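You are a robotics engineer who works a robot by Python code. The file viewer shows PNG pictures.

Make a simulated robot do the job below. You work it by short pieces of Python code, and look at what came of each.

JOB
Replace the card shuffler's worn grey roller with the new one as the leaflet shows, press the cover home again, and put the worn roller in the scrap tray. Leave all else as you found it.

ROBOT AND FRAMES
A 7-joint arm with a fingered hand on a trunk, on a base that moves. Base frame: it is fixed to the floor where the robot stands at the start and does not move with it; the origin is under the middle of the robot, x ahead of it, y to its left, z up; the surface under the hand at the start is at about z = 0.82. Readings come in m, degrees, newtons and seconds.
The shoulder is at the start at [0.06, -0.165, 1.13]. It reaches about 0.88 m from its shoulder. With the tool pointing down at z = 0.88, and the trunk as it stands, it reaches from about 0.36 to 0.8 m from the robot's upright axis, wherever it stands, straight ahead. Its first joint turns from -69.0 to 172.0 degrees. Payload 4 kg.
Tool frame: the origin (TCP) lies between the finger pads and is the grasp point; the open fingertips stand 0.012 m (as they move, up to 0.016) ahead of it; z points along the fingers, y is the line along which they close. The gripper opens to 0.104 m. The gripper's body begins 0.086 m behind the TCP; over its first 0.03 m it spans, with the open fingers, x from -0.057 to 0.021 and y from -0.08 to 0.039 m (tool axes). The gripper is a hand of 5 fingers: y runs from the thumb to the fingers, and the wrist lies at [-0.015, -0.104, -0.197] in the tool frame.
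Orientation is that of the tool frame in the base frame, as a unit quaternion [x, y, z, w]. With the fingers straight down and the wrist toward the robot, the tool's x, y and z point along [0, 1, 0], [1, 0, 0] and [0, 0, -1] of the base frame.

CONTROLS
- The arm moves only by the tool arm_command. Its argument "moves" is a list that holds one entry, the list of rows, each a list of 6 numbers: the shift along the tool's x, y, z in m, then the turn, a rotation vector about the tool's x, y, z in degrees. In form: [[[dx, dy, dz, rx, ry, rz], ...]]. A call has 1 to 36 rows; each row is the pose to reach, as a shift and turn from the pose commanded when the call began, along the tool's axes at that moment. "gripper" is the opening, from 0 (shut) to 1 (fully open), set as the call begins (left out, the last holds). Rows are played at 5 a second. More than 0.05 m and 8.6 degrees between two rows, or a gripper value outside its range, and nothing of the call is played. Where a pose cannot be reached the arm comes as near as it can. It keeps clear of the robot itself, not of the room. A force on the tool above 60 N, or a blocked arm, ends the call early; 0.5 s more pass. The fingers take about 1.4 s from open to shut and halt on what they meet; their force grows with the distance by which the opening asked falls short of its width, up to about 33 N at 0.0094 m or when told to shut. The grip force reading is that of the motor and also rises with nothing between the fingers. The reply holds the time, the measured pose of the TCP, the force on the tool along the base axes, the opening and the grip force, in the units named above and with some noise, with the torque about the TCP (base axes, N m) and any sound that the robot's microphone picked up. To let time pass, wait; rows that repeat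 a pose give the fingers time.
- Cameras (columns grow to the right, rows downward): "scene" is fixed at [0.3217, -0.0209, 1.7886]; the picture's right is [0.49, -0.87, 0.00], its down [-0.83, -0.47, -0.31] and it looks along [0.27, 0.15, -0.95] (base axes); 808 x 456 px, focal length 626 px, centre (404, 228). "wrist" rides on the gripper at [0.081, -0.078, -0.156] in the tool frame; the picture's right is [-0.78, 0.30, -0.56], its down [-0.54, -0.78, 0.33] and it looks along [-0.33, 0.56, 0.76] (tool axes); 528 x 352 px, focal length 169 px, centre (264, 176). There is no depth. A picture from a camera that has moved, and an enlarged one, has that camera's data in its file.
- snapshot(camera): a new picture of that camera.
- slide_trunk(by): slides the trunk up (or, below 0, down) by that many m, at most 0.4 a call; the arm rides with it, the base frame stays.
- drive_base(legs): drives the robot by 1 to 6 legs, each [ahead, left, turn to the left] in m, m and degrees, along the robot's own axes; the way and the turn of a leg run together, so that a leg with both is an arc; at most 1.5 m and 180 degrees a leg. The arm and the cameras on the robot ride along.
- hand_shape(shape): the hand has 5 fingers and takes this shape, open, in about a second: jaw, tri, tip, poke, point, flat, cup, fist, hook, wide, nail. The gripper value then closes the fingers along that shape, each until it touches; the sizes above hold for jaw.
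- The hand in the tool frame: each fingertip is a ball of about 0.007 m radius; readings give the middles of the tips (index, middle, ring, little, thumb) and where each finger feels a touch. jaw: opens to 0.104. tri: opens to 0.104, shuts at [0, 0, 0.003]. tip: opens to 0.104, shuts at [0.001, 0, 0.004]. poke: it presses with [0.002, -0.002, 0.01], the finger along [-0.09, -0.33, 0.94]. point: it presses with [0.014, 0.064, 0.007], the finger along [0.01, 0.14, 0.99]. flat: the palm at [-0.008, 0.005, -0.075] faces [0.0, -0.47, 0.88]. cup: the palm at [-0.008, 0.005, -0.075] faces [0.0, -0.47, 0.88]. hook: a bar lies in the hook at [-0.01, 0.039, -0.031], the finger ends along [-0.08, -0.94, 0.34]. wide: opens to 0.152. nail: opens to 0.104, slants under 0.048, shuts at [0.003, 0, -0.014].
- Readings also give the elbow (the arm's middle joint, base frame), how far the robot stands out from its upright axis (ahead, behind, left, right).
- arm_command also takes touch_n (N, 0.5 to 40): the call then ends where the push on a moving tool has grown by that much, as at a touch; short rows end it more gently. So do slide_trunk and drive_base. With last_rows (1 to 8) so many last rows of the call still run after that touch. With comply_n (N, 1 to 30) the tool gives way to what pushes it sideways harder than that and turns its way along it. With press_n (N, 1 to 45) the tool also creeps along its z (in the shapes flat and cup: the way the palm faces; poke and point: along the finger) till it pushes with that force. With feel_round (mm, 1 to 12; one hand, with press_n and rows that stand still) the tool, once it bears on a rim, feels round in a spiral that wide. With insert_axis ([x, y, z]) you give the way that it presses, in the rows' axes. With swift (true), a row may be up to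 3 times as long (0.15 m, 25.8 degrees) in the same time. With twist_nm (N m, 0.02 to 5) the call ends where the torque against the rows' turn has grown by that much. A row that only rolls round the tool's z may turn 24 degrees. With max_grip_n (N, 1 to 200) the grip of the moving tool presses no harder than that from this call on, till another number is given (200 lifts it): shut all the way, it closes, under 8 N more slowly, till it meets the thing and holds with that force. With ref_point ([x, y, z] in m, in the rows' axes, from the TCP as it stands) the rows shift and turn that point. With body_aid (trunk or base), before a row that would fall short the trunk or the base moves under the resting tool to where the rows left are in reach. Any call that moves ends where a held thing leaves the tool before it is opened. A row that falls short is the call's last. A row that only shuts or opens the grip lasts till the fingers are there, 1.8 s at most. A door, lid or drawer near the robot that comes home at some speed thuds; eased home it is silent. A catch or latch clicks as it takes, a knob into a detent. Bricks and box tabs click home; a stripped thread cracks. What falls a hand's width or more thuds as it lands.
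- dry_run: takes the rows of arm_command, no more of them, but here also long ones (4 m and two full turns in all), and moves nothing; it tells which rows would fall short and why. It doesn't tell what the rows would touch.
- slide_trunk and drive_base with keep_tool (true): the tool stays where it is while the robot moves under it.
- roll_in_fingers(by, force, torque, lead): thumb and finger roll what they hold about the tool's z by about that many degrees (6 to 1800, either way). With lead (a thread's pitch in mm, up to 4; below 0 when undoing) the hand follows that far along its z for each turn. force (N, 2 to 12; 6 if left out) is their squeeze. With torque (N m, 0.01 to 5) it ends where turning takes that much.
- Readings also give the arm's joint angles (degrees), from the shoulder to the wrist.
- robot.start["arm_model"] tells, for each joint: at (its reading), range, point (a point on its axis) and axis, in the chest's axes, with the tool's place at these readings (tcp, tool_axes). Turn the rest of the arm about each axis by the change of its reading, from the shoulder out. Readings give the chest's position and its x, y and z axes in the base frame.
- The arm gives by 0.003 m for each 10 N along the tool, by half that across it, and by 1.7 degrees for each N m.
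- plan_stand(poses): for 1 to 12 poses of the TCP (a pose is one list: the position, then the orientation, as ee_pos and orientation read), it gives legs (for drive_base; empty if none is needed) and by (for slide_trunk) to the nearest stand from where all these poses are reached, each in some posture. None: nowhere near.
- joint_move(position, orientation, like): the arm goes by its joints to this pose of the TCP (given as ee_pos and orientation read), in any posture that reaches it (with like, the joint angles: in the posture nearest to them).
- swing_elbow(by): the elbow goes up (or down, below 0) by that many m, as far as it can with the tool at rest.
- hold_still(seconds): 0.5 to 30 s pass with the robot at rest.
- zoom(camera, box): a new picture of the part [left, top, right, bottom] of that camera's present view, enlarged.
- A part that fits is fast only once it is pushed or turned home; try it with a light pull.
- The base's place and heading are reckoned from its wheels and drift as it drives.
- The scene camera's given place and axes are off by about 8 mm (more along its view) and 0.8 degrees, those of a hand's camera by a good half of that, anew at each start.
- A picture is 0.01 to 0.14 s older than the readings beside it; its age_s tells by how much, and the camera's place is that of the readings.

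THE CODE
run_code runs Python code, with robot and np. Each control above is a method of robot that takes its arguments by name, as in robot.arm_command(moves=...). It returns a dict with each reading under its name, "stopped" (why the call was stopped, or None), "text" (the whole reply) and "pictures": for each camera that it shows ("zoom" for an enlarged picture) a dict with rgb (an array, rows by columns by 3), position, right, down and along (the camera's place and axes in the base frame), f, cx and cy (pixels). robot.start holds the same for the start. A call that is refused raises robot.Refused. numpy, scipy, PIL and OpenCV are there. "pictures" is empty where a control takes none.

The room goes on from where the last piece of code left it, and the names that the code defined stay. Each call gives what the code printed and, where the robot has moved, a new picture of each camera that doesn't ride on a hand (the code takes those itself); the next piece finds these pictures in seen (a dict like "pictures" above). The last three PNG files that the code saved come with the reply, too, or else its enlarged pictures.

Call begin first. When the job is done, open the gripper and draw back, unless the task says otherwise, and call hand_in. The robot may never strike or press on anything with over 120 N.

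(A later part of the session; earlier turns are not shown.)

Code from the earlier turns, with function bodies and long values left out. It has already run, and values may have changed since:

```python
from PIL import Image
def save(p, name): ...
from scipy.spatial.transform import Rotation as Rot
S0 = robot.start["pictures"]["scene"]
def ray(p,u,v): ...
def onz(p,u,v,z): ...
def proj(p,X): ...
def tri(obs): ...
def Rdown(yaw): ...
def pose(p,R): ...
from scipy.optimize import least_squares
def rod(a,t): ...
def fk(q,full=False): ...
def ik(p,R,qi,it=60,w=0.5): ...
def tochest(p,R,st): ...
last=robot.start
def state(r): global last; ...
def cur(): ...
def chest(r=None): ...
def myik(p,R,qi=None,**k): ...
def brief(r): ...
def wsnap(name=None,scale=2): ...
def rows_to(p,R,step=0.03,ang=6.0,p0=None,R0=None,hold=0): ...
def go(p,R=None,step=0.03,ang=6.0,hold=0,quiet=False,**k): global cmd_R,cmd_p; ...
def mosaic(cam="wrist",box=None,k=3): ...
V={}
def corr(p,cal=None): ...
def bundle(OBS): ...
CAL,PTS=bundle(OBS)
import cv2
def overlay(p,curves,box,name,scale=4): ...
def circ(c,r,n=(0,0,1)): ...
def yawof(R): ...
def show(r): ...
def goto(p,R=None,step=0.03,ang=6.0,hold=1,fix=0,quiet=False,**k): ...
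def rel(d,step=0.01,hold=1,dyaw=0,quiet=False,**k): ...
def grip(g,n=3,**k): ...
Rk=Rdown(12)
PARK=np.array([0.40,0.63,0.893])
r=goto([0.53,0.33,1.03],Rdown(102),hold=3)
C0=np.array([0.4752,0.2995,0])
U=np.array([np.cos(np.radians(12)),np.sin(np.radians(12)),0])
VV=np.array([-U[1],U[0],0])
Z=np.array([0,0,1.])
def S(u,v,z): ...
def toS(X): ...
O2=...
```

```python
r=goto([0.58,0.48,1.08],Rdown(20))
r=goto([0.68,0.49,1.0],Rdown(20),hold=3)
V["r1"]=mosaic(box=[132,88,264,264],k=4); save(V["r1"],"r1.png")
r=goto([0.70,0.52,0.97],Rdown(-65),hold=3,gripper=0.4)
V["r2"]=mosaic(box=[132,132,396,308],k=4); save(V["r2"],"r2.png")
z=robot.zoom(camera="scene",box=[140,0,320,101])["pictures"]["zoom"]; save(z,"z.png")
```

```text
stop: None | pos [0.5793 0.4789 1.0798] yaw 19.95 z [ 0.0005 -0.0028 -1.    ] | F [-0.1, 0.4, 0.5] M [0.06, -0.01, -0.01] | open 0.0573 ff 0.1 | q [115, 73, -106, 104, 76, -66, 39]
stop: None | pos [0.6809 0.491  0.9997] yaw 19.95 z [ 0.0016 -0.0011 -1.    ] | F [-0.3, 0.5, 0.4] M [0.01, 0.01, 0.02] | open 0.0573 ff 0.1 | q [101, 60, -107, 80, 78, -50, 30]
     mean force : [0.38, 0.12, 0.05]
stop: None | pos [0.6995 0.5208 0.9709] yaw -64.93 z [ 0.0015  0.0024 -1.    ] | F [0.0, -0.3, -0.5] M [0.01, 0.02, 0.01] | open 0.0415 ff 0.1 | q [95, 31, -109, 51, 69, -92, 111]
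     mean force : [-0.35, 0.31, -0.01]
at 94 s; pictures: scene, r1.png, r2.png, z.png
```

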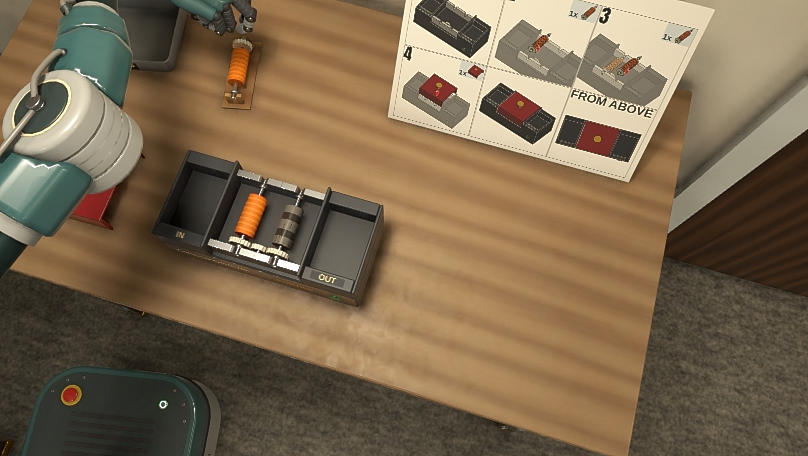

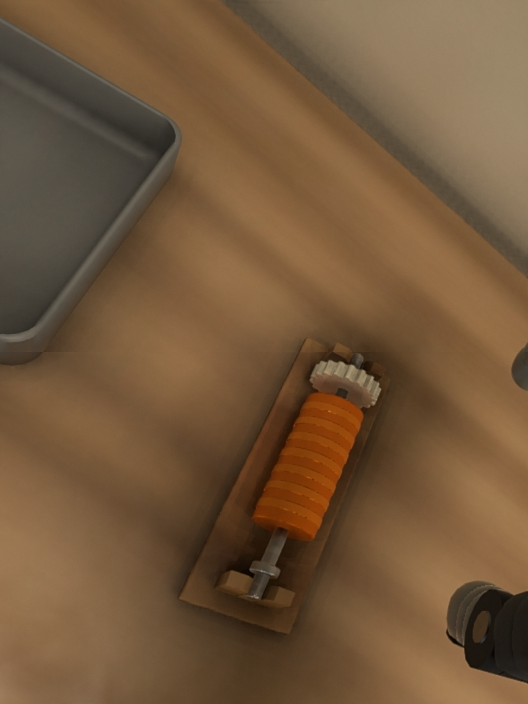

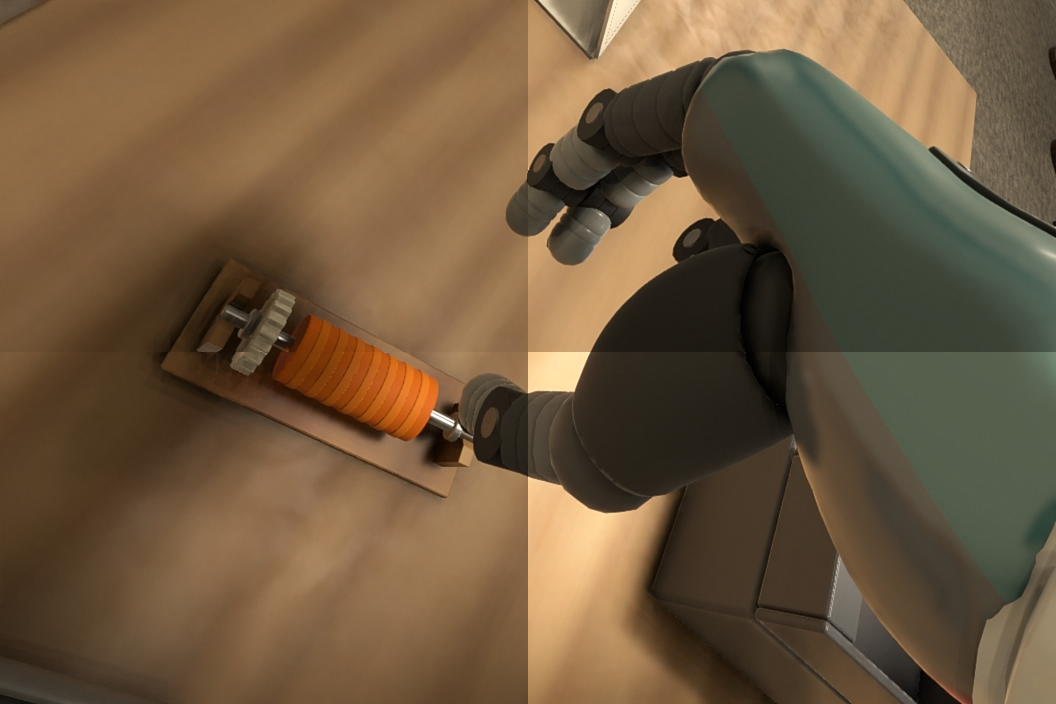

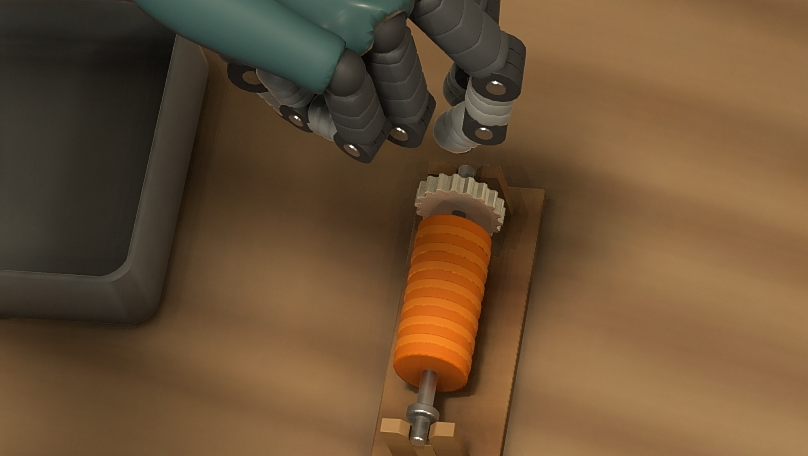

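```python
Pp=np.array([0.62,0.33,1.12]); d=np.array(S0["position"])-Pp; d/=np.linalg.norm(d)
for az in (0,-20,-40):
    zt=np.array([np.cos(np.radians(az)),np.sin(np.radians(az)),0]); zt-=d*(zt@d); zt/=np.linalg.norm(zt)
    Rs=np.column_stack([d,np.cross(zt,d),zt]); q,e,pts=myik(Pp,Rs); print(az,np.round(q),e,zt, np.degrees(Rot.from_matrix(Rs.T@Rdown(-30)).magnitude()))
r=goto([0.6,0.4,1.12],Rdown(-30))
for az in (0,-20,-40):
    zt=np.array([np.cos(np.radians(az)),np.sin(np.radians(az)),0]); zt-=d*(zt@d); zt/=np.linalg.norm(zt)
    Rs=np.column_stack([d,np.cross(zt,d),zt]); p0,R0=cur()
    print(robot.dry_run(moves=[rows_to(Pp,Rs,p0=p0,R0=R0)])["text"])
```

```text
0 [ 17.  16.  11. 111. -54. -70. 170.] 2.214395828553534e-16 [ 0.9301 -0.1707  0.3253] 136.0801785420381
-20 [ 29.  13.   7. 103. -61. -89. 168.] 4.1030878958424504e-16 [ 0.8846 -0.4359  0.1659] 142.09220621830272
-40 [  40.   10.    7.   92.  -70. -101.  167.] 1.7299826660312746e-16 [ 0.7647 -0.6444  0.003 ] 148.43094523398173
stop: None | pos [0.6025 0.3986 1.1198] yaw -30.25 z [ 0.001  -0.0017 -1.    ] | F [1.2, 0.6, -0.7] M [0.03, -0.01, -0.03] | open 0.0415 ff 0.0 | q [116, 69, -104, 99, 64, -94, 80]
every row is in reach
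fingertips at the last pose, as now bent (base frame): [[0.618, 0.301, 1.116], [0.625, 0.309, 1.101], [0.575, 0.356, 1.085], [0.573, 0.365, 1.074], [0.62, 0.355, 1.134]]
every row is in reach
fingertips at the last pose, as now bent (base frame): [[0.61, 0.303, 1.113], [0.616, 0.31, 1.098], [0.58, 0.37, 1.094], [0.578, 0.38, 1.084], [0.628, 0.351, 1.136]]
would fall short: row 17, 18, 19, 20, 21, 22, 23, 24, 25 (row 17: joint 6, 7 at its end (1 is at the shoulder); short by 0.002 m and 8.0 degrees; another posture of the arm reaches the last pose; with body_aid the robot looks for a place from which the rows are in reach)
fingertips at the last pose, as now bent (base frame): [[0.602, 0.306, 1.112], [0.609, 0.314, 1.097], [0.588, 0.381, 1.103], [0.588, 0.392, 1.094], [0.634, 0.346, 1.136]]
at 96 s; pictures: scene
```

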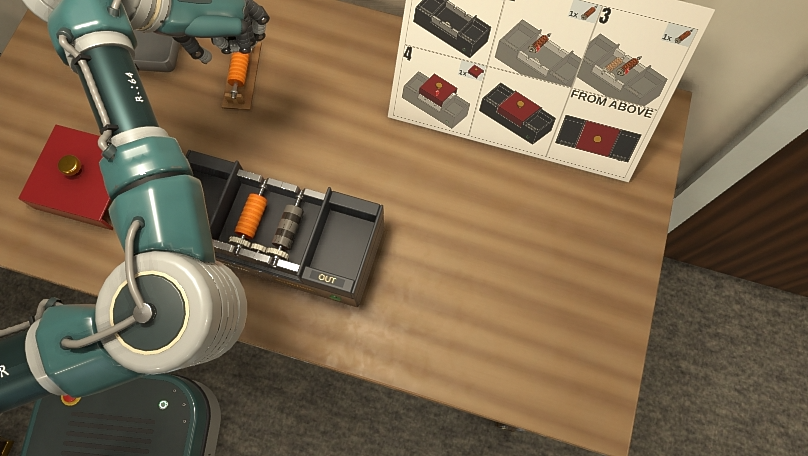

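```python
# scene camera calibration from points known by the wrist camera
def zpix(box,u,v):
    s=min(808/(box[2]-box[0]),456/(box[3]-box[1])); cx=(box[0]+box[2])/2; cy=(box[1]+box[3])/2
    return cx+(u-404)/s, cy+(v-228)/s
b1=[140,130,410,320]; b2=[170,30,310,116]
SP=[(PTS["BL"],zpix(b1,317,78)),(PTS["BR"],zpix(b1,529,139)),(PTS["FR"],zpix(b1,455,343)),(PTS["FL"],zpix(b1,233,281)),(PTS["knob"],zpix(b1,375,190)),(PTS["stR"],zpix(b2,459,421)),(PTS["stL"],zpix(b2,307,412)),(PTS["leaf"],(388.3,117))]
def scorr(p,c):
    q=dict(p); dR=Rot.from_rotvec(c[3:]).as_matrix(); q["position"]=np.array(p["position"])+c[:3]
    for k in ("right","down","along"): q[k]=dR@np.array(p[k])
    return q
s=least_squares(lambda c:np.r_[np.ravel([(proj(scorr(S0,c),X)-uv)/0.5 for X,uv in SP]),c[:3]/0.01,c[3:]/0.014],np.zeros(6))
SC=s.x; print(SC,np.round(s.fun[:-6]*0.5,1))
w=corr(V["r2"]); zz=scorr(z,SC); T0,R0=w["tcp"],w["R"]
def joint(uvw,uvs,dx=0):
    f=lambda x:np.r_[proj(w,T0+R0@(x[:3]+[x[3],0,0]))-uvw,(proj(zz,T0+R0@(x[:3]-[x[3]+dx,0,0]))-uvs)]
    s=least_squares(f,[0,0,-0.02,0.008]); return s.x,np.round(s.fun,1)
print("middle tip in scene",proj(zz,T0+R0@[-0.0095,0.028,0.004]),"thumb tip",proj(zz,T0+R0@[0,-0.029,0.003]))
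print("thumb IP",joint((490,423),(245,76)))
print("finger DIP",joint((541,164),(484,135),0.018))
print("finger PIP",joint((595,114),(496,89),0.018))
```

```text
[-0.0131  0.0118 -0.0072 -0.0056 -0.0004 -0.0131] [ 0.1  0.2  0.3  0.1 -0.1  0.3  0.6 -1.  -0.9  0.5 -0.3  0.   0.1  0.2  0.3 -0.3]
middle tip in scene [435.2318 134.1563] thumb tip [272.188   99.2021]
thumb IP (array([ 0.0027, -0.0355, -0.0068,  0.0011]), array([-0.,  0.,  0.,  0.]))
finger DIP (array([0.0093, 0.0449, 0.0031, 0.0007]), array([-0., -0.,  0., -0.]))
finger PIP (array([ 0.0102,  0.0539, -0.0199, -0.0005]), array([ 0.,  0.,  0., -0.]))
at 96 s; pictures: none, as the robot has not moved
```

```python
O3=dict(gearend=[("r1",359,357),("r2",227,311)], stFL=[("r1",305,339),("r2",161,367)], stL=[("r1",179,598),("r2",446,496),("d",479,202),("a",650,71)],collar=[("r1",265,569),("r2",453,430),("d",532,168)],near=[("r1",254,594),("d",528,183),("e",518,187),("a",711,55)])
for k,o in O3.items():
    X,e=tri([(corr(V[n]),u,v) for n,u,v in o]); print(k,X,np.round(e,1).tolist(),"scene",proj(zz,X))
print({k:v for k,v in z.items() if k!="rgb"})
print(last["fingertips"])
tips=np.array(last["fingertips"])
overlay(zz,[([T0+R0@t],(0,255,0)) for t in tips],(150,0,600,456),"o.png",scale=2)
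```

```text
gearend [0.7494 0.5519 0.8475] [[-1.4, -0.4], [0.9, -1.7]] scene [447.2437 169.2315]
stFL [0.7467 0.577  0.8216] [[-0.7, -0.2], [0.5, -0.9]] scene [406.3848 187.4085]
stL [0.6267 0.5184 0.8222] [[5.9, 1.0], [-0.1, -8.3], [-4.9, -0.4], [-7.2, -1.4]] scene [360.0987 485.0748]
collar [0.6529 0.5059 0.8449] [[2.6, 0.0], [0.4, -9.3], [-9.4, 0.5]] scene [410.0895 415.2967]
near [0.6456 0.4992 0.8461] [[11.7, -0.2], [-2.6, -1.5], [-2.4, 1.0], [-5.1, -0.1]] scene [413.6923 436.3843]
{'position': array([ 0.3217, -0.0209,  1.7886]), 'right': array([ 0.4902, -0.8716,  0.    ]), 'down': array([-0.8273, -0.4653, -0.3147]), 'along': array([ 0.2743,  0.1543, -0.9492]), 'f': 2812.0, 'cx': 1185.1, 'cy': 1023.5, 'age_s': 0.1}
[[0.0089, 0.0277, 0.0041], [-0.0094, 0.0279, 0.004], [-0.0245, -0.007, -0.0553], [-0.0374, -0.0098, -0.0619], [-0.0004, -0.0279, 0.0024]]
at 96 s; pictures: o.png
```

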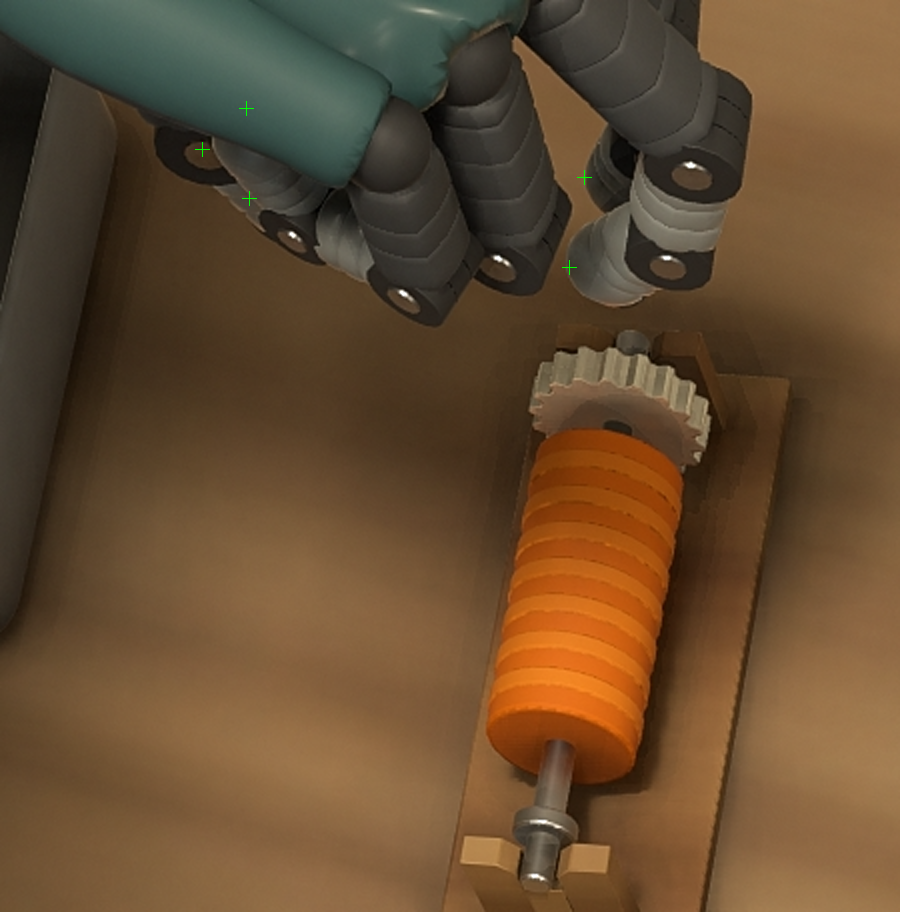

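```python
for Pp in ([0.50,0.22,1.10],[0.45,0.3,1.10],[0.55,0.25,1.10]):
    Pp=np.array(Pp); d=np.array(S0["position"])-Pp; d/=np.linalg.norm(d)
    for az in (0,30,60):
        x=-d; zt=-Z-x*(-Z@x); zt/=np.linalg.norm(zt); zt=Rot.from_rotvec(np.radians(az)*d).apply(zt)
        Rs=np.column_stack([x,np.cross(zt,x),zt]); q,e,pts=myik(Pp,Rs); print(Pp,az,np.round(q),round(e,3),zt,round(pts[3][2]+1.19,2), round(np.degrees(Rot.from_matrix(Rs.T@Rdown(-30)).magnitude())))
    x=d
    for az in (0,30,60):
        zt=-Z-x*(-Z@x); zt/=np.linalg.norm(zt); zt=Rot.from_rotvec(np.radians(az)*d).apply(zt)
        Rs=np.column_stack([x,np.cross(zt,x),zt]); q,e,pts=myik(Pp,Rs,[102,81,-100,76,128,-88,-84]); print("  +x",az,np.round(q),round(e,3),zt,round(pts[3][2]+1.19,2))
```

```text
[0.5  0.22 1.1 ] 0 [ 131.   61. -146.   97.   56. -114.   55.] 0.05 [-0.5455 -0.737  -0.3991] 1.29 67
[0.5  0.22 1.1 ] 30 [ 106.   83. -117.  121.   12. -114.   38.] 0.026 [-0.0705 -0.9357 -0.3456] 1.2 71
[0.5  0.22 1.1 ] 60 [  96.  102. -116.  135.  -18.  -90.   36.] 0.0 [ 0.4234 -0.8837 -0.1995] 1.18 85
  +x 0 [  91.   34. -146.    7.  109. -114. -146.] 0.228 [-0.5455 -0.737  -0.3991] 1.18
  +x 30 [ 120.   47. -146.   68.  103. -114. -116.] 0.122 [-0.0705 -0.9357 -0.3456] 1.29
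  +x 60 [ 129.   58. -146.   99.   76. -114. -110.] 0.09 [ 0.4234 -0.8837 -0.1995] 1.3
[0.45 0.3  1.1 ] 0 [ 137.   56. -146.  119.   63. -114.   67.] 0.063 [-0.3318 -0.8299 -0.4486] 1.33 64
[0.45 0.3  1.1 ] 30 [ 112.   80. -123.  140.   13. -114.   44.] 0.061 [ 0.1769 -0.9043 -0.3885] 1.21 72
[0.45 0.3  1.1 ] 60 [  90.  105. -117.  143.  -27.  -88.   40.] 0.057 [ 0.6382 -0.7364 -0.2243] 1.18 88
  +x 0 [ 119.   42. -146.   67.  130. -114. -107.] 0.158 [-0.3318 -0.8299 -0.4486] 1.3
  +x 30 [ 129.   46. -146.   96.  108. -114. -102.] 0.088 [ 0.1769 -0.9043 -0.3885] 1.33
  +x 60 [ 133.   53. -146.  121.   81. -114.  -97.] 0.074 [ 0.6382 -0.7364 -0.2243] 1.33
[0.55 0.25 1.1 ] 0 [ 123.   52. -144.   82.   63. -114.   55.] 0.005 [-0.573  -0.68   -0.4575] 1.3 64
[0.55 0.25 1.1 ] 30 [ 112.   71. -124.  109.   22. -114.   47.] 0.015 [-0.1139 -0.9111 -0.3962] 1.23 67
[0.55 0.25 1.1 ] 60 [  96.   88. -114.  125.  -12.  -97.   42.] 0.0 [ 0.3757 -0.8981 -0.2287] 1.19 81
  +x 0 [  99.   36. -140.   20.  114. -114. -130.] 0.212 [-0.573  -0.68   -0.4575] 1.22
  +x 30 [ 109.   37. -146.   44.  107. -114. -126.] 0.106 [-0.1139 -0.9111 -0.3962] 1.27
  +x 60 [ 122.   48. -146.   83.   82. -114. -113.] 0.037 [ 0.3757 -0.8981 -0.2287] 1.3
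at 96 s; pictures: none, as the robot has not moved
```

```python
Pp=np.array([0.55,0.24,1.10]); d=np.array(S0["position"])-Pp; d/=np.linalg.norm(d)
x=-d; zt=-Z-x*(-Z@x); zt/=np.linalg.norm(zt); zt=Rot.from_rotvec(np.radians(62)*d).apply(zt)
Rs=np.column_stack([x,np.cross(zt,x),zt]); p0,R0=cur()
t=robot.dry_run(moves=[rows_to(Pp,Rs,p0=p0,R0=R0)])["text"]; print(t)
if t.startswith("every row"):
    r=goto(Pp,Rs,hold=3,gripper=0.34)
    uv=proj(S0,Pp-0.02*zt); z2=robot.zoom(camera="scene",box=[uv[0]-90,uv[1]-55,uv[0]+90,uv[1]+55])["pictures"]["zoom"]
    T0,R0=cur(); zz=scorr(z2,SC)
    # rectify on the tool's y-z plane, 1 px = 0.2 mm
    ys=np.arange(-0.08,0.08,0.0002); zs=np.arange(-0.08,0.03,0.0002)
    Y,Zz=np.meshgrid(ys,zs); X=T0+np.stack([0*Y-0.005,Y,Zz],-1)@R0.T; D=X-zz["position"]
    mu=(zz["cx"]+zz["f"]*(D@zz["right"])/(D@zz["along"])).astype(np.float32); mv=(zz["cy"]+zz["f"]*(D@zz["down"])/(D@zz["along"])).astype(np.float32)
    im=cv2.remap(np.ascontiguousarray(z2["rgb"]),mu,mv,cv2.INTER_CUBIC)
    for k in range(0,800,50): im[:,k]=im[:,k]//2+100
    for k in range(0,550,50): im[k]=im[k]//2+100
    for t in last["fingertips"]: cv2.circle(im,(int((t[1]+.08)/.0002),int((t[2]+.08)/.0002)),35,(0,255,0),1)
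    Image.fromarray(im).save("o.png"); print(last["fingertips"])
```

```text
every row is in reach
fingertips at the last pose, as now bent (base frame): [[0.576, 0.248, 1.102], [0.571, 0.241, 1.118], [0.513, 0.279, 1.131], [0.505, 0.28, 1.143], [0.525, 0.229, 1.088]]
stop: None | pos [0.5485 0.2398 1.0998] yaw 18.69 z [ 0.3981 -0.893  -0.2098] | F [0.2, -0.8, -0.6] M [-0.01, -0.01, 0.03] | open 0.0349 ff 0.0 | q [110, 91, -128, 126, -14, -95, 41]
     mean force : [0.02, 0.48, 0.05]
[[0.0087, 0.0248, 0.005], [-0.0097, 0.0253, 0.0045], [-0.0245, -0.007, -0.0553], [-0.036, -0.0081, -0.062], [0.0004, -0.0255, 0.0032]]
at 99 s; pictures: scene, o.png
```

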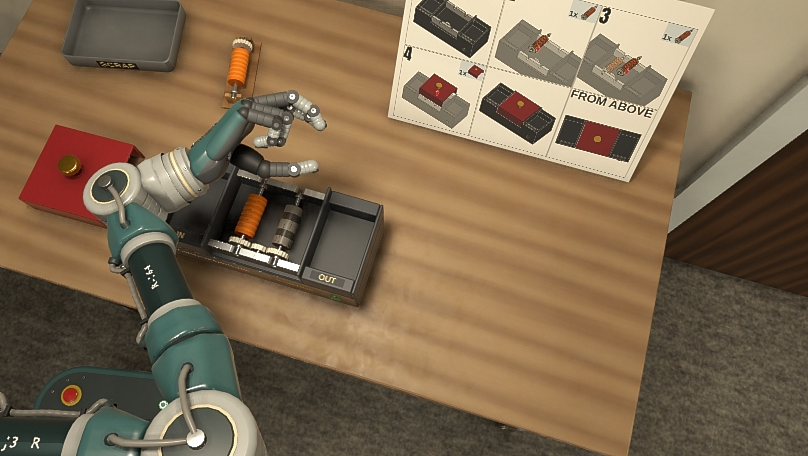

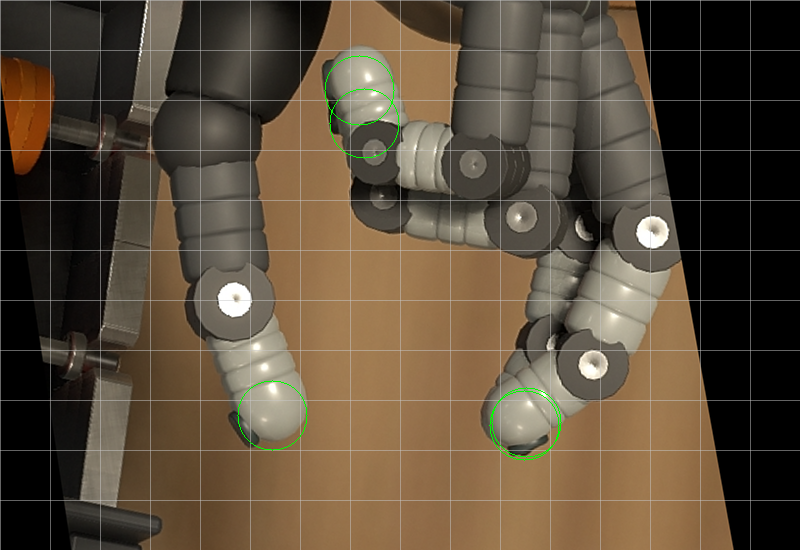

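```python
r=goto([0.52,0.30,1.10],Rdown(20))
Rg=Rdown(102)
r=goto(S(0,-0.0287,0.985),Rg,hold=3,fix=1)
V["h"]=mosaic(box=[132,132,308,308],k=6); 
def roller(c,ax,rb=0.014,col=(0,255,0)):
    # c = middle of the axle, ax = toward the end without gear
    ax=np.array(ax); cs=[]
    for t,rr in ((-0.0605,.003),(-0.050,.006),(-0.046,.019),(-0.040,.019),(-0.030,rb),(0.032,rb),(0.050,.006),(0.0605,.003)):
        cs.append((circ(c+t*ax,rr,ax),col))
    return cs
def plates(o=np.zeros(3)):
    cs=[]
    for sg in (-1,1):
        cs.append(([S(sg*a+0.001,b+0.0007,0.9205)+o for a,b in ((.053,-.069),(.053,.069),(.062,.069),(.062,-.069),(.053,-.069))],(0,255,255)))
        cs.append(([S(a,sg*b+0.0007,0.938)+o for a,b in ((-.068,.070),(.068,.070),(.068,.075),(-.068,.075),(-.068,.070))],(255,0,255)))
    return cs
M=roller(S(0.001,-0.0285,0.910),U)+roller(S(0.001,0.0297,0.910),U,0.015)+plates()
overlay(corr(V["f"]),M,(420,330,980,850),"fc.png",scale=2)
overlay(corr(V["g"]),M,(300,300,1000,830),"gc.png",scale=2)
overlay(corr(V["h"]),M,(0,0,1056,1056),"hc.png",scale=1)
```

```text
stop: None | pos [0.5202 0.2997 1.1001] yaw 19.79 z [-0.0016  0.0012 -1.    ] | F [0.0, 0.9, 0.6] M [-0.01, -0.02, 0.01] | open 0.0349 ff 0.1 | q [125, 100, -103, 108, 83, -76, 13]
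stop: None | pos [0.4819 0.2732 0.9858] yaw 101.93 z [-0.002  -0.0002 -1.    ] | F [0.5, 0.2, 1.0] M [-0.02, -0.01, 0.0] | open 0.0349 ff 0.1 | q [114, 92, -116, 82, 126, -87, -89]
     mean force : [-0.28, -0.14, -0.42]
tile mismatch 0 2 0.0 0.5
tile mismatch 1 2 0.2999999999999545 0.5
at 107 s; pictures: scene, fc.png, gc.png, hc.png
```

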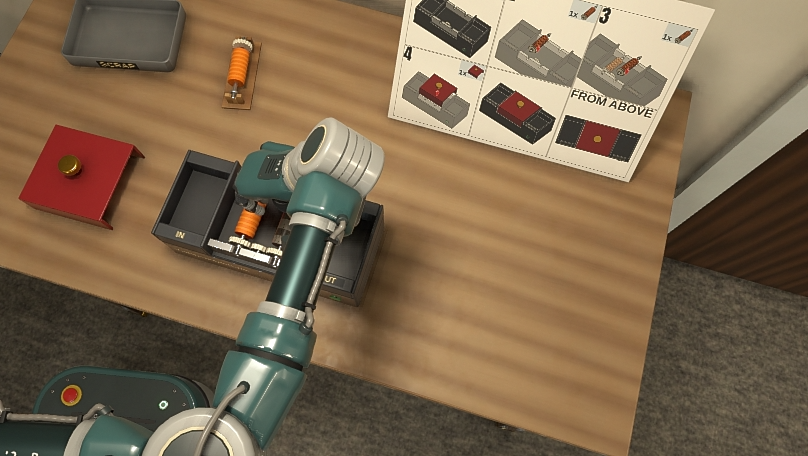

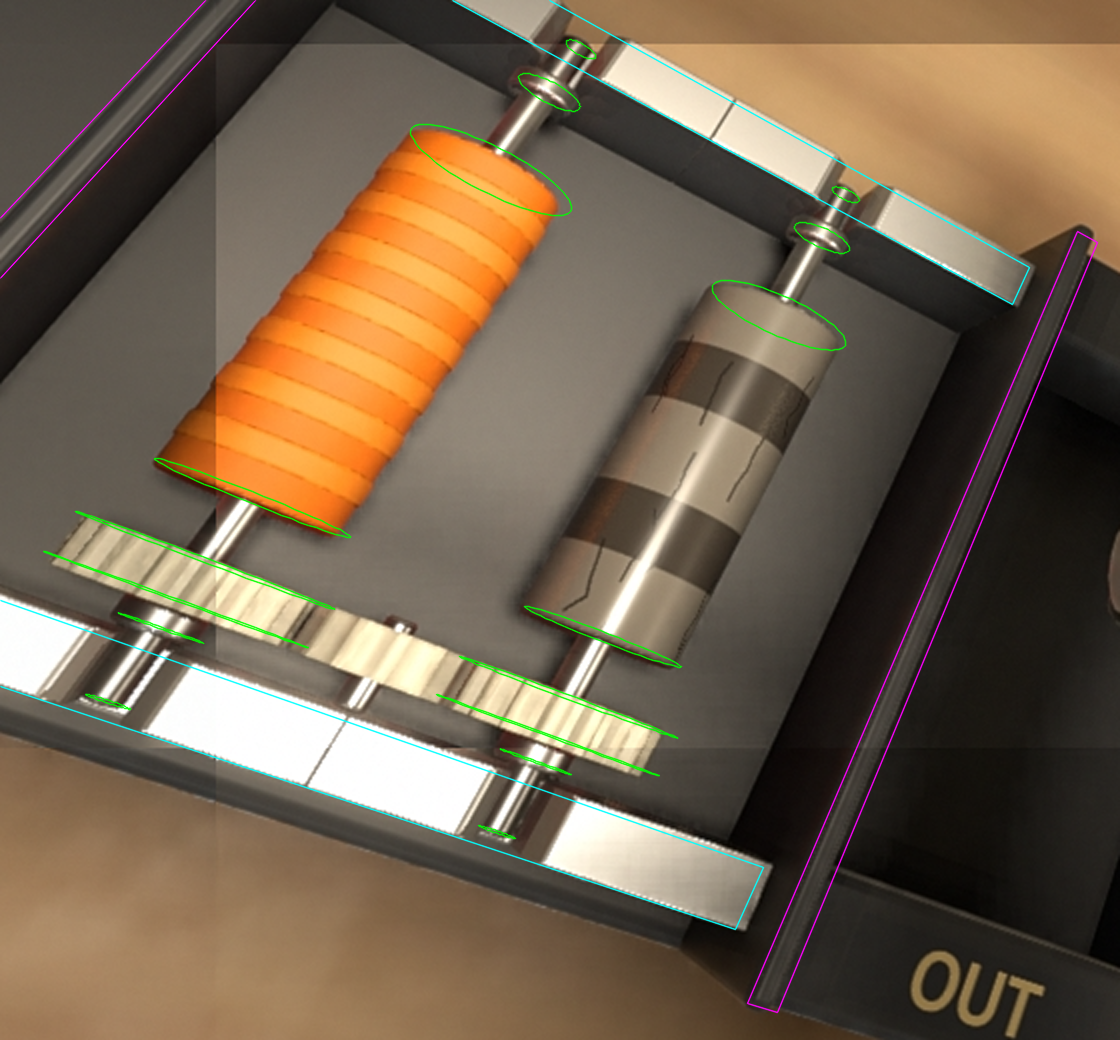

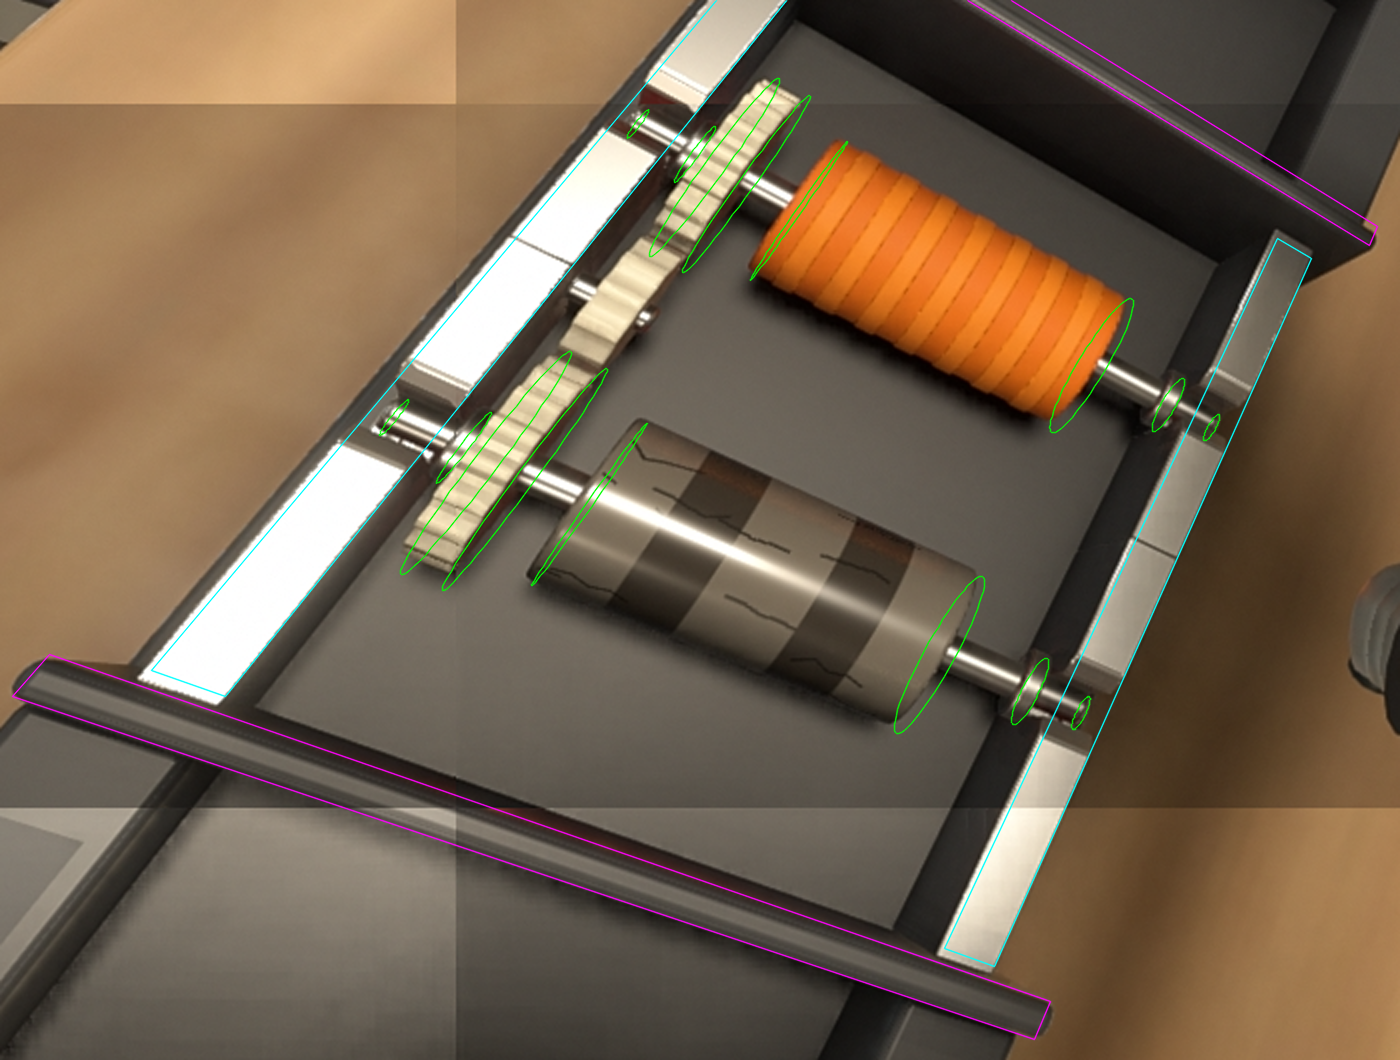

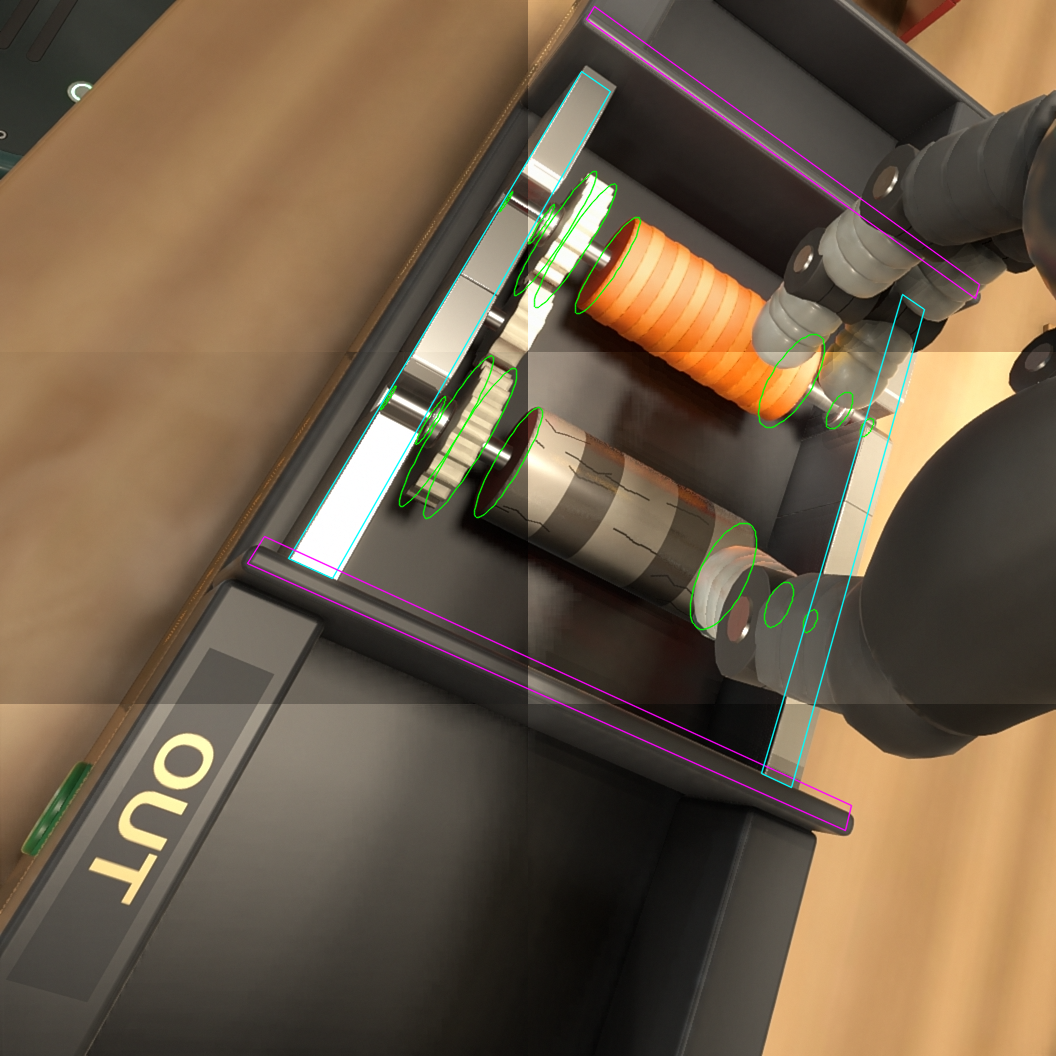

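```python
r=goto(S(-0.001,-0.029,0.945),Rg,step=0.015,gripper=0.315,fix=2,hold=2)
print(toS(cur()[0]),r["fingertips"])
r=goto(S(-0.001,-0.029,0.9125),Rg,step=0.004,touch_n=3,hold=2)
print(toS(cur()[0]),r["fingertips"])
V["h2"]=mosaic(box=[176,132,352,308],k=6); 
overlay(corr(V["h2"]),roller(S(0.001,-0.0285,0.910),U,.0132)+plates(),(0,0,1056,1056),"hc.png",scale=1)
```

```text
stop: None | pos [0.4804 0.2722 0.9437] yaw 101.93 z [-0.002  -0.0002 -1.    ] | F [-0.5, -0.2, -0.4] M [-0.02, 0.04, -0.03] | open 0.0334 ff 0.1 | q [110, 92, -119, 81, 128, -81, -94]
     mean force : [-0.7, -0.14, -0.22]
[-0.0006 -0.0278  0.9437] [[0.0085, 0.0229, 0.0038], [-0.0089, 0.0236, 0.0038], [-0.0245, -0.007, -0.0553], [-0.0356, -0.0094, -0.0618], [0.0, -0.0237, 0.0035]]
stop: stopped in row 9: the force on the tool changed by as much as was asked; the commanded pose now lies on the row's line, as far along as the tool got | pos [0.4818 0.2708 0.9141] yaw 102.17 z [ 0.0024 -0.0038 -1.    ] | F [-1.5, 3.4, 0.2] M [-0.04, -0.01, -0.03] | open 0.0317 ff 0.1 | q [106, 90, -121, 80, 130, -77, -98]
     touch : [None, [-0.0083, 0.0453, -0.0043], None, None, [-0.0005, -0.0418, -0.0242]]
     stopped in row 9 : the force on the tool changed by as much as was asked; the commanded pose now lies on the row's line, as far along as the tool got
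[ 0.0005 -0.0294  0.9141] [[0.0085, 0.0229, 0.0038], [-0.0083, 0.0236, 0.0041], [-0.0245, -0.007, -0.0553], [-0.0356, -0.0094, -0.0618], [0.0, -0.0227, 0.0026]]
tile mismatch 0 2 0.0 0.5
tile mismatch 1 2 0.20000000000004547 0.5
at 113 s; pictures: scene, hc.png
```

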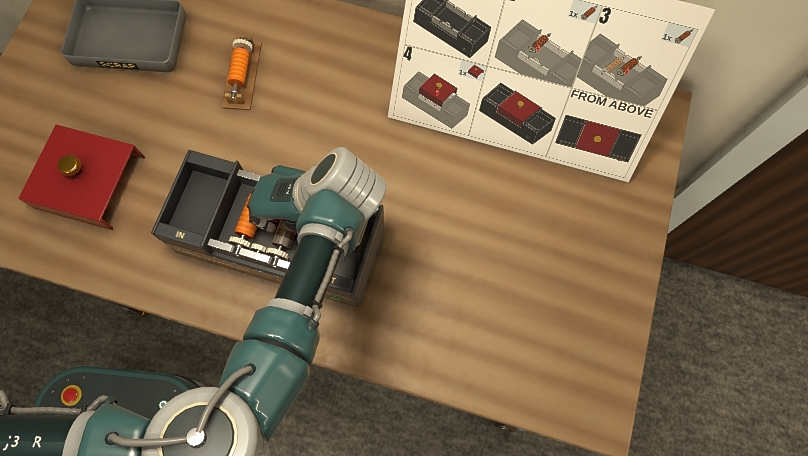

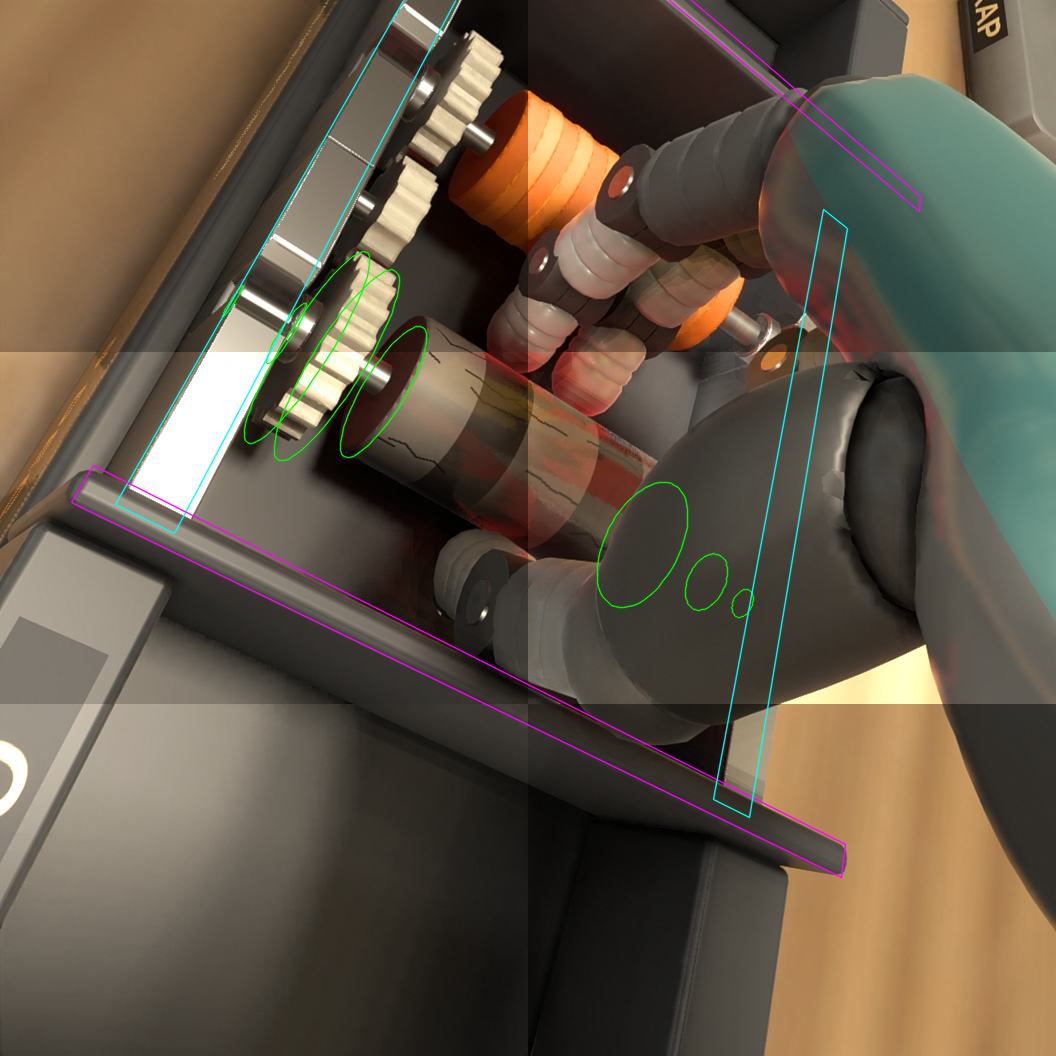

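```python
r=state(robot.arm_command(moves=[[[0,0.0007,0,0,0,0]]*3],gripper=0.265,max_grip_n=14)); show(r); print(r["fingertips"])
r=state(robot.arm_command(moves=[[[0,0,0.001,0,0,0],[0,0,0.0025,0,0,0],[0,0,0.0025,0,0,0]]],touch_n=4)); show(r); print(toS(cur()[0]))
r=grip(0.0,n=5,max_grip_n=14); print(toS(cur()[0]))
GW=cur()
V["h3"]=mosaic(box=[176,132,352,308],k=6); save(V["h3"],"t.png")
```

```text
stop: None | pos [0.4819 0.2705 0.9144] yaw 102.29 z [ 0.0042 -0.0016 -1.    ] | F [0.2, -0.5, -0.9] M [-0.01, 0.0, -0.01] | open 0.0259 ff 0.1 | q [106, 90, -121, 80, 130, -77, -98]
     mean force : [0.01, -0.2, 0.02]
[[0.0095, 0.0216, 0.0045], [-0.0089, 0.0212, 0.0044], [-0.0245, -0.007, -0.0553], [-0.0359, -0.0078, -0.0617], [0.0, -0.0222, 0.0029]]
stop: None | pos [0.4818 0.2713 0.9122] yaw 102.29 z [ 0.0042 -0.0016 -1.    ] | F [0.5, -1.0, -0.3] M [-0.04, -0.03, 0.0] | open 0.0255 ff 0.1 | q [106, 90, -121, 80, 131, -77, -98]
[ 0.0006 -0.029   0.9122]
stop: None | pos [0.4818 0.2712 0.912 ] yaw 102.29 z [ 0.0042 -0.0016 -1.    ] | F [-0.2, 0.0, -0.1] M [0.0, -0.03, -0.04] | open 0.0186 ff 14.4 | q [106, 90, -121, 80, 131, -77, -98]
     mean force : [0.16, -0.02, -0.05]
     touch : [[0.0091, 0.0116, 0.0031], [-0.0095, 0.0128, 0.0024], None, None, [0.0003, -0.0145, 0.0024]]
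   tips [[0.0091, 0.018, 0.0036], [-0.0086, 0.0171, 0.0041], [-0.0248, -0.0064, -0.0642], [-0.0358, -0.007, -0.0689], [0.0001, -0.0185, 0.0032]]
[ 0.0006 -0.0291  0.912 ]
tile mismatch 0 2 0.0 0.5
tile mismatch 1 2 0.20000000000004547 0.5
at 117 s; pictures: scene, t.png
```

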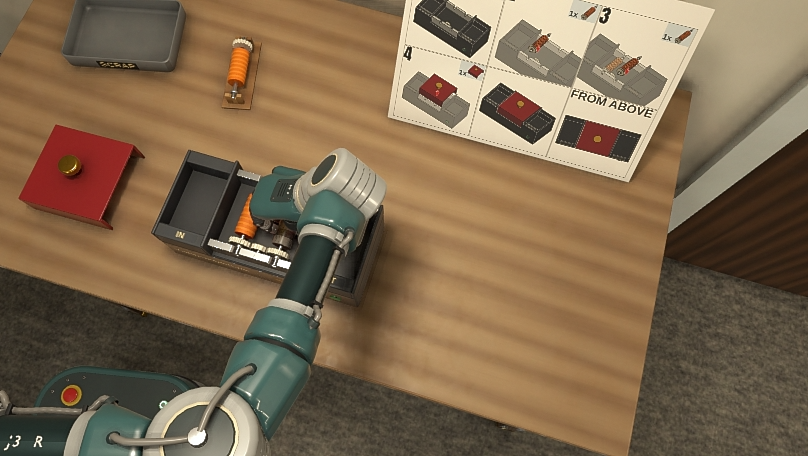

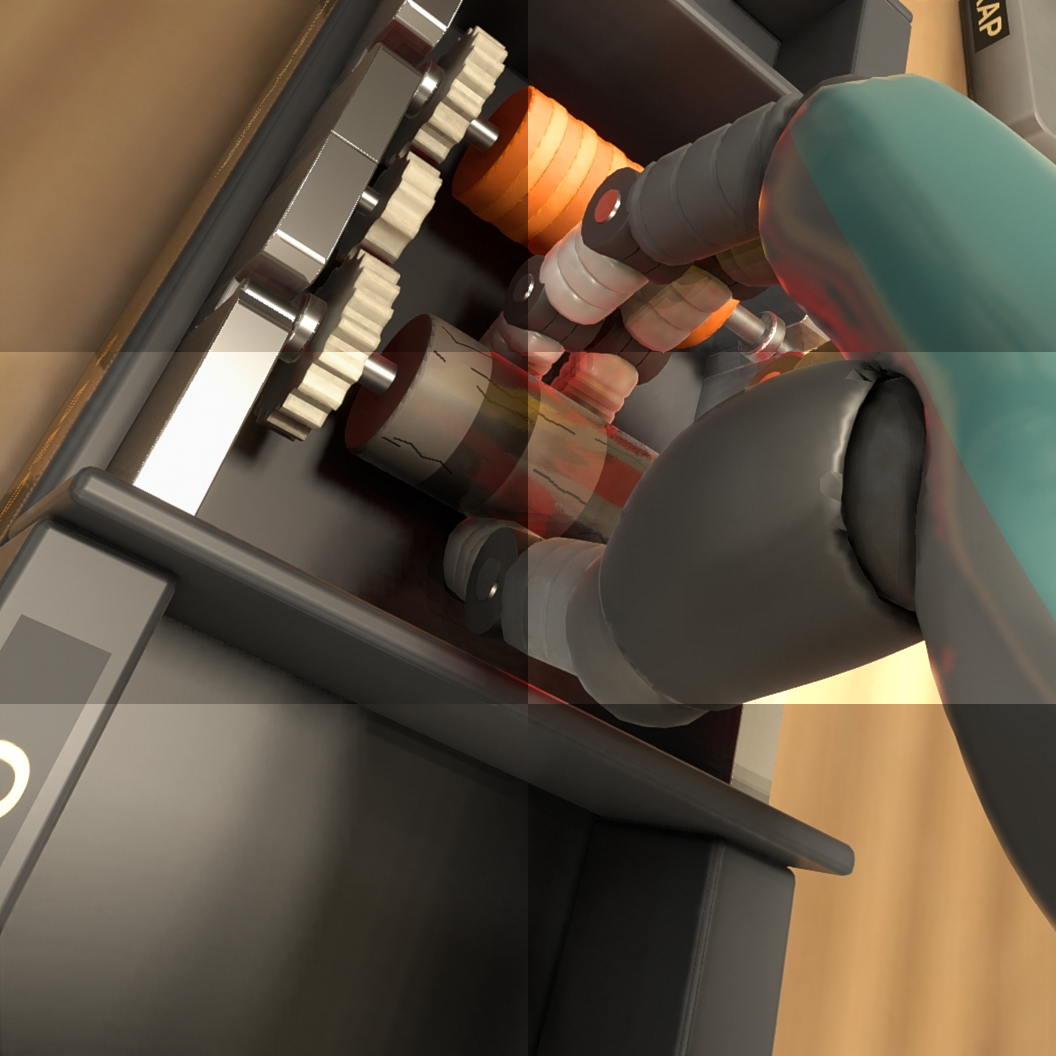

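```python
GWq=list(last["joint angles"])
for i in range(7):
    r=state(robot.arm_command(moves=[[[0,0,-0.001,0,0,0],[0,0,-0.0025,0,0,0],[0,0,-0.0025,0,0,0],[0,0,-0.0025,0,0,0]]])); show(r)
    if r["stopped"] or abs(r["wrist_force"][2])>14: break
V["h4"]=mosaic(box=[176,132,352,308],k=6); save(V["h4"],"t.png")
```

```text
stop: None | pos [0.4815 0.2709 0.9148] yaw 102.29 z [ 0.0042 -0.0016 -1.    ] | F [1.2, 0.8, 0.4] M [0.0, -0.01, 0.0] | open 0.0186 ff 14.2 | q [106, 90, -121, 80, 130, -77, -98]
     mean force : [0.38, 0.18, -0.43]
     touch : [[0.0094, 0.0119, 0.0031], [-0.0096, 0.0133, 0.003], None, None, [0.0001, -0.0139, 0.0015]]
stop: None | pos [0.4805 0.2703 0.9164] yaw 102.29 z [ 0.0042 -0.0016 -1.    ] | F [-0.9, 0.3, -2.0] M [-0.02, 0.02, -0.02] | open 0.0186 ff 14.0 | q [106, 90, -121, 80, 130, -78, -98]
     mean force : [-0.4, 0.42, -0.7]
     touch : [[0.0085, 0.0126, 0.0038], [-0.0092, 0.0125, 0.0018], None, None, [-0.0001, -0.014, 0.0023]]
stop: None | pos [0.4812 0.2702 0.9193] yaw 102.29 z [ 0.0042 -0.0016 -1.    ] | F [0.4, -0.4, -0.8] M [-0.03, 0.0, 0.03] | open 0.0185 ff 13.7 | q [106, 91, -120, 80, 130, -78, -98]
     mean force : [-0.09, 0.27, -0.83]
     touch : [[0.009, 0.0116, 0.0028], [-0.0093, 0.0126, 0.0016], None, None, [-0.0001, -0.0138, 0.0021]]
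stop: None | pos [0.4826 0.2705 0.9228] yaw 102.29 z [ 0.0042 -0.0016 -1.    ] | F [-0.4, 0.3, -0.7] M [0.01, -0.01, 0.01] | open 0.0189 ff 14.3 | q [106, 91, -120, 80, 130, -78, -97]
     mean force : [0.33, -0.04, -0.67]
     touch : [[0.0089, 0.0128, 0.0038], [-0.0086, 0.0128, 0.0019], None, None, [-0.0001, -0.0137, 0.0015]]
stop: None | pos [0.481  0.2705 0.9256] yaw 102.29 z [ 0.0042 -0.0016 -1.    ] | F [0.5, 0.6, -0.6] M [0.04, 0.02, -0.01] | open 0.0189 ff 14.1 | q [107, 91, -120, 80, 130, -79, -97]
     mean force : [0.35, -0.14, -0.71]
     touch : [[0.0089, 0.0128, 0.0032], [-0.0088, 0.0129, 0.0021], None, None, [-0.0006, -0.0144, 0.0017]]
stop: None | pos [0.4818 0.271  0.9284] yaw 102.29 z [ 0.0042 -0.0016 -1.    ] | F [-0.2, -0.2, -0.7] M [0.0, 0.02, 0.03] | open 0.0189 ff 13.7 | q [107, 91, -119, 80, 129, -79, -97]
     mean force : [-0.12, 0.53, -0.47]
     touch : [[0.0089, 0.0131, 0.0024], [-0.0094, 0.0131, 0.0019], None, None, [0.0, -0.0136, 0.0012]]
stop: None | pos [0.4816 0.2712 0.9302] yaw 102.29 z [ 0.0042 -0.0016 -1.    ] | F [-0.1, -0.3, -1.0] M [0.01, 0.0, 0.0] | open 0.0189 ff 13.7 | q [107, 91, -119, 80, 129, -79, -96]
     mean force : [0.07, 0.04, -1.1]
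     touch : [[0.0092, 0.0124, 0.0031], [-0.0089, 0.013, 0.0023], None, None, [0.0, -0.0141, 0.0021]]
tile mismatch 0 2 0.0 0.5
tile mismatch 1 2 0.20000000000004547 0.5
at 123 s; pictures: scene, t.png
```

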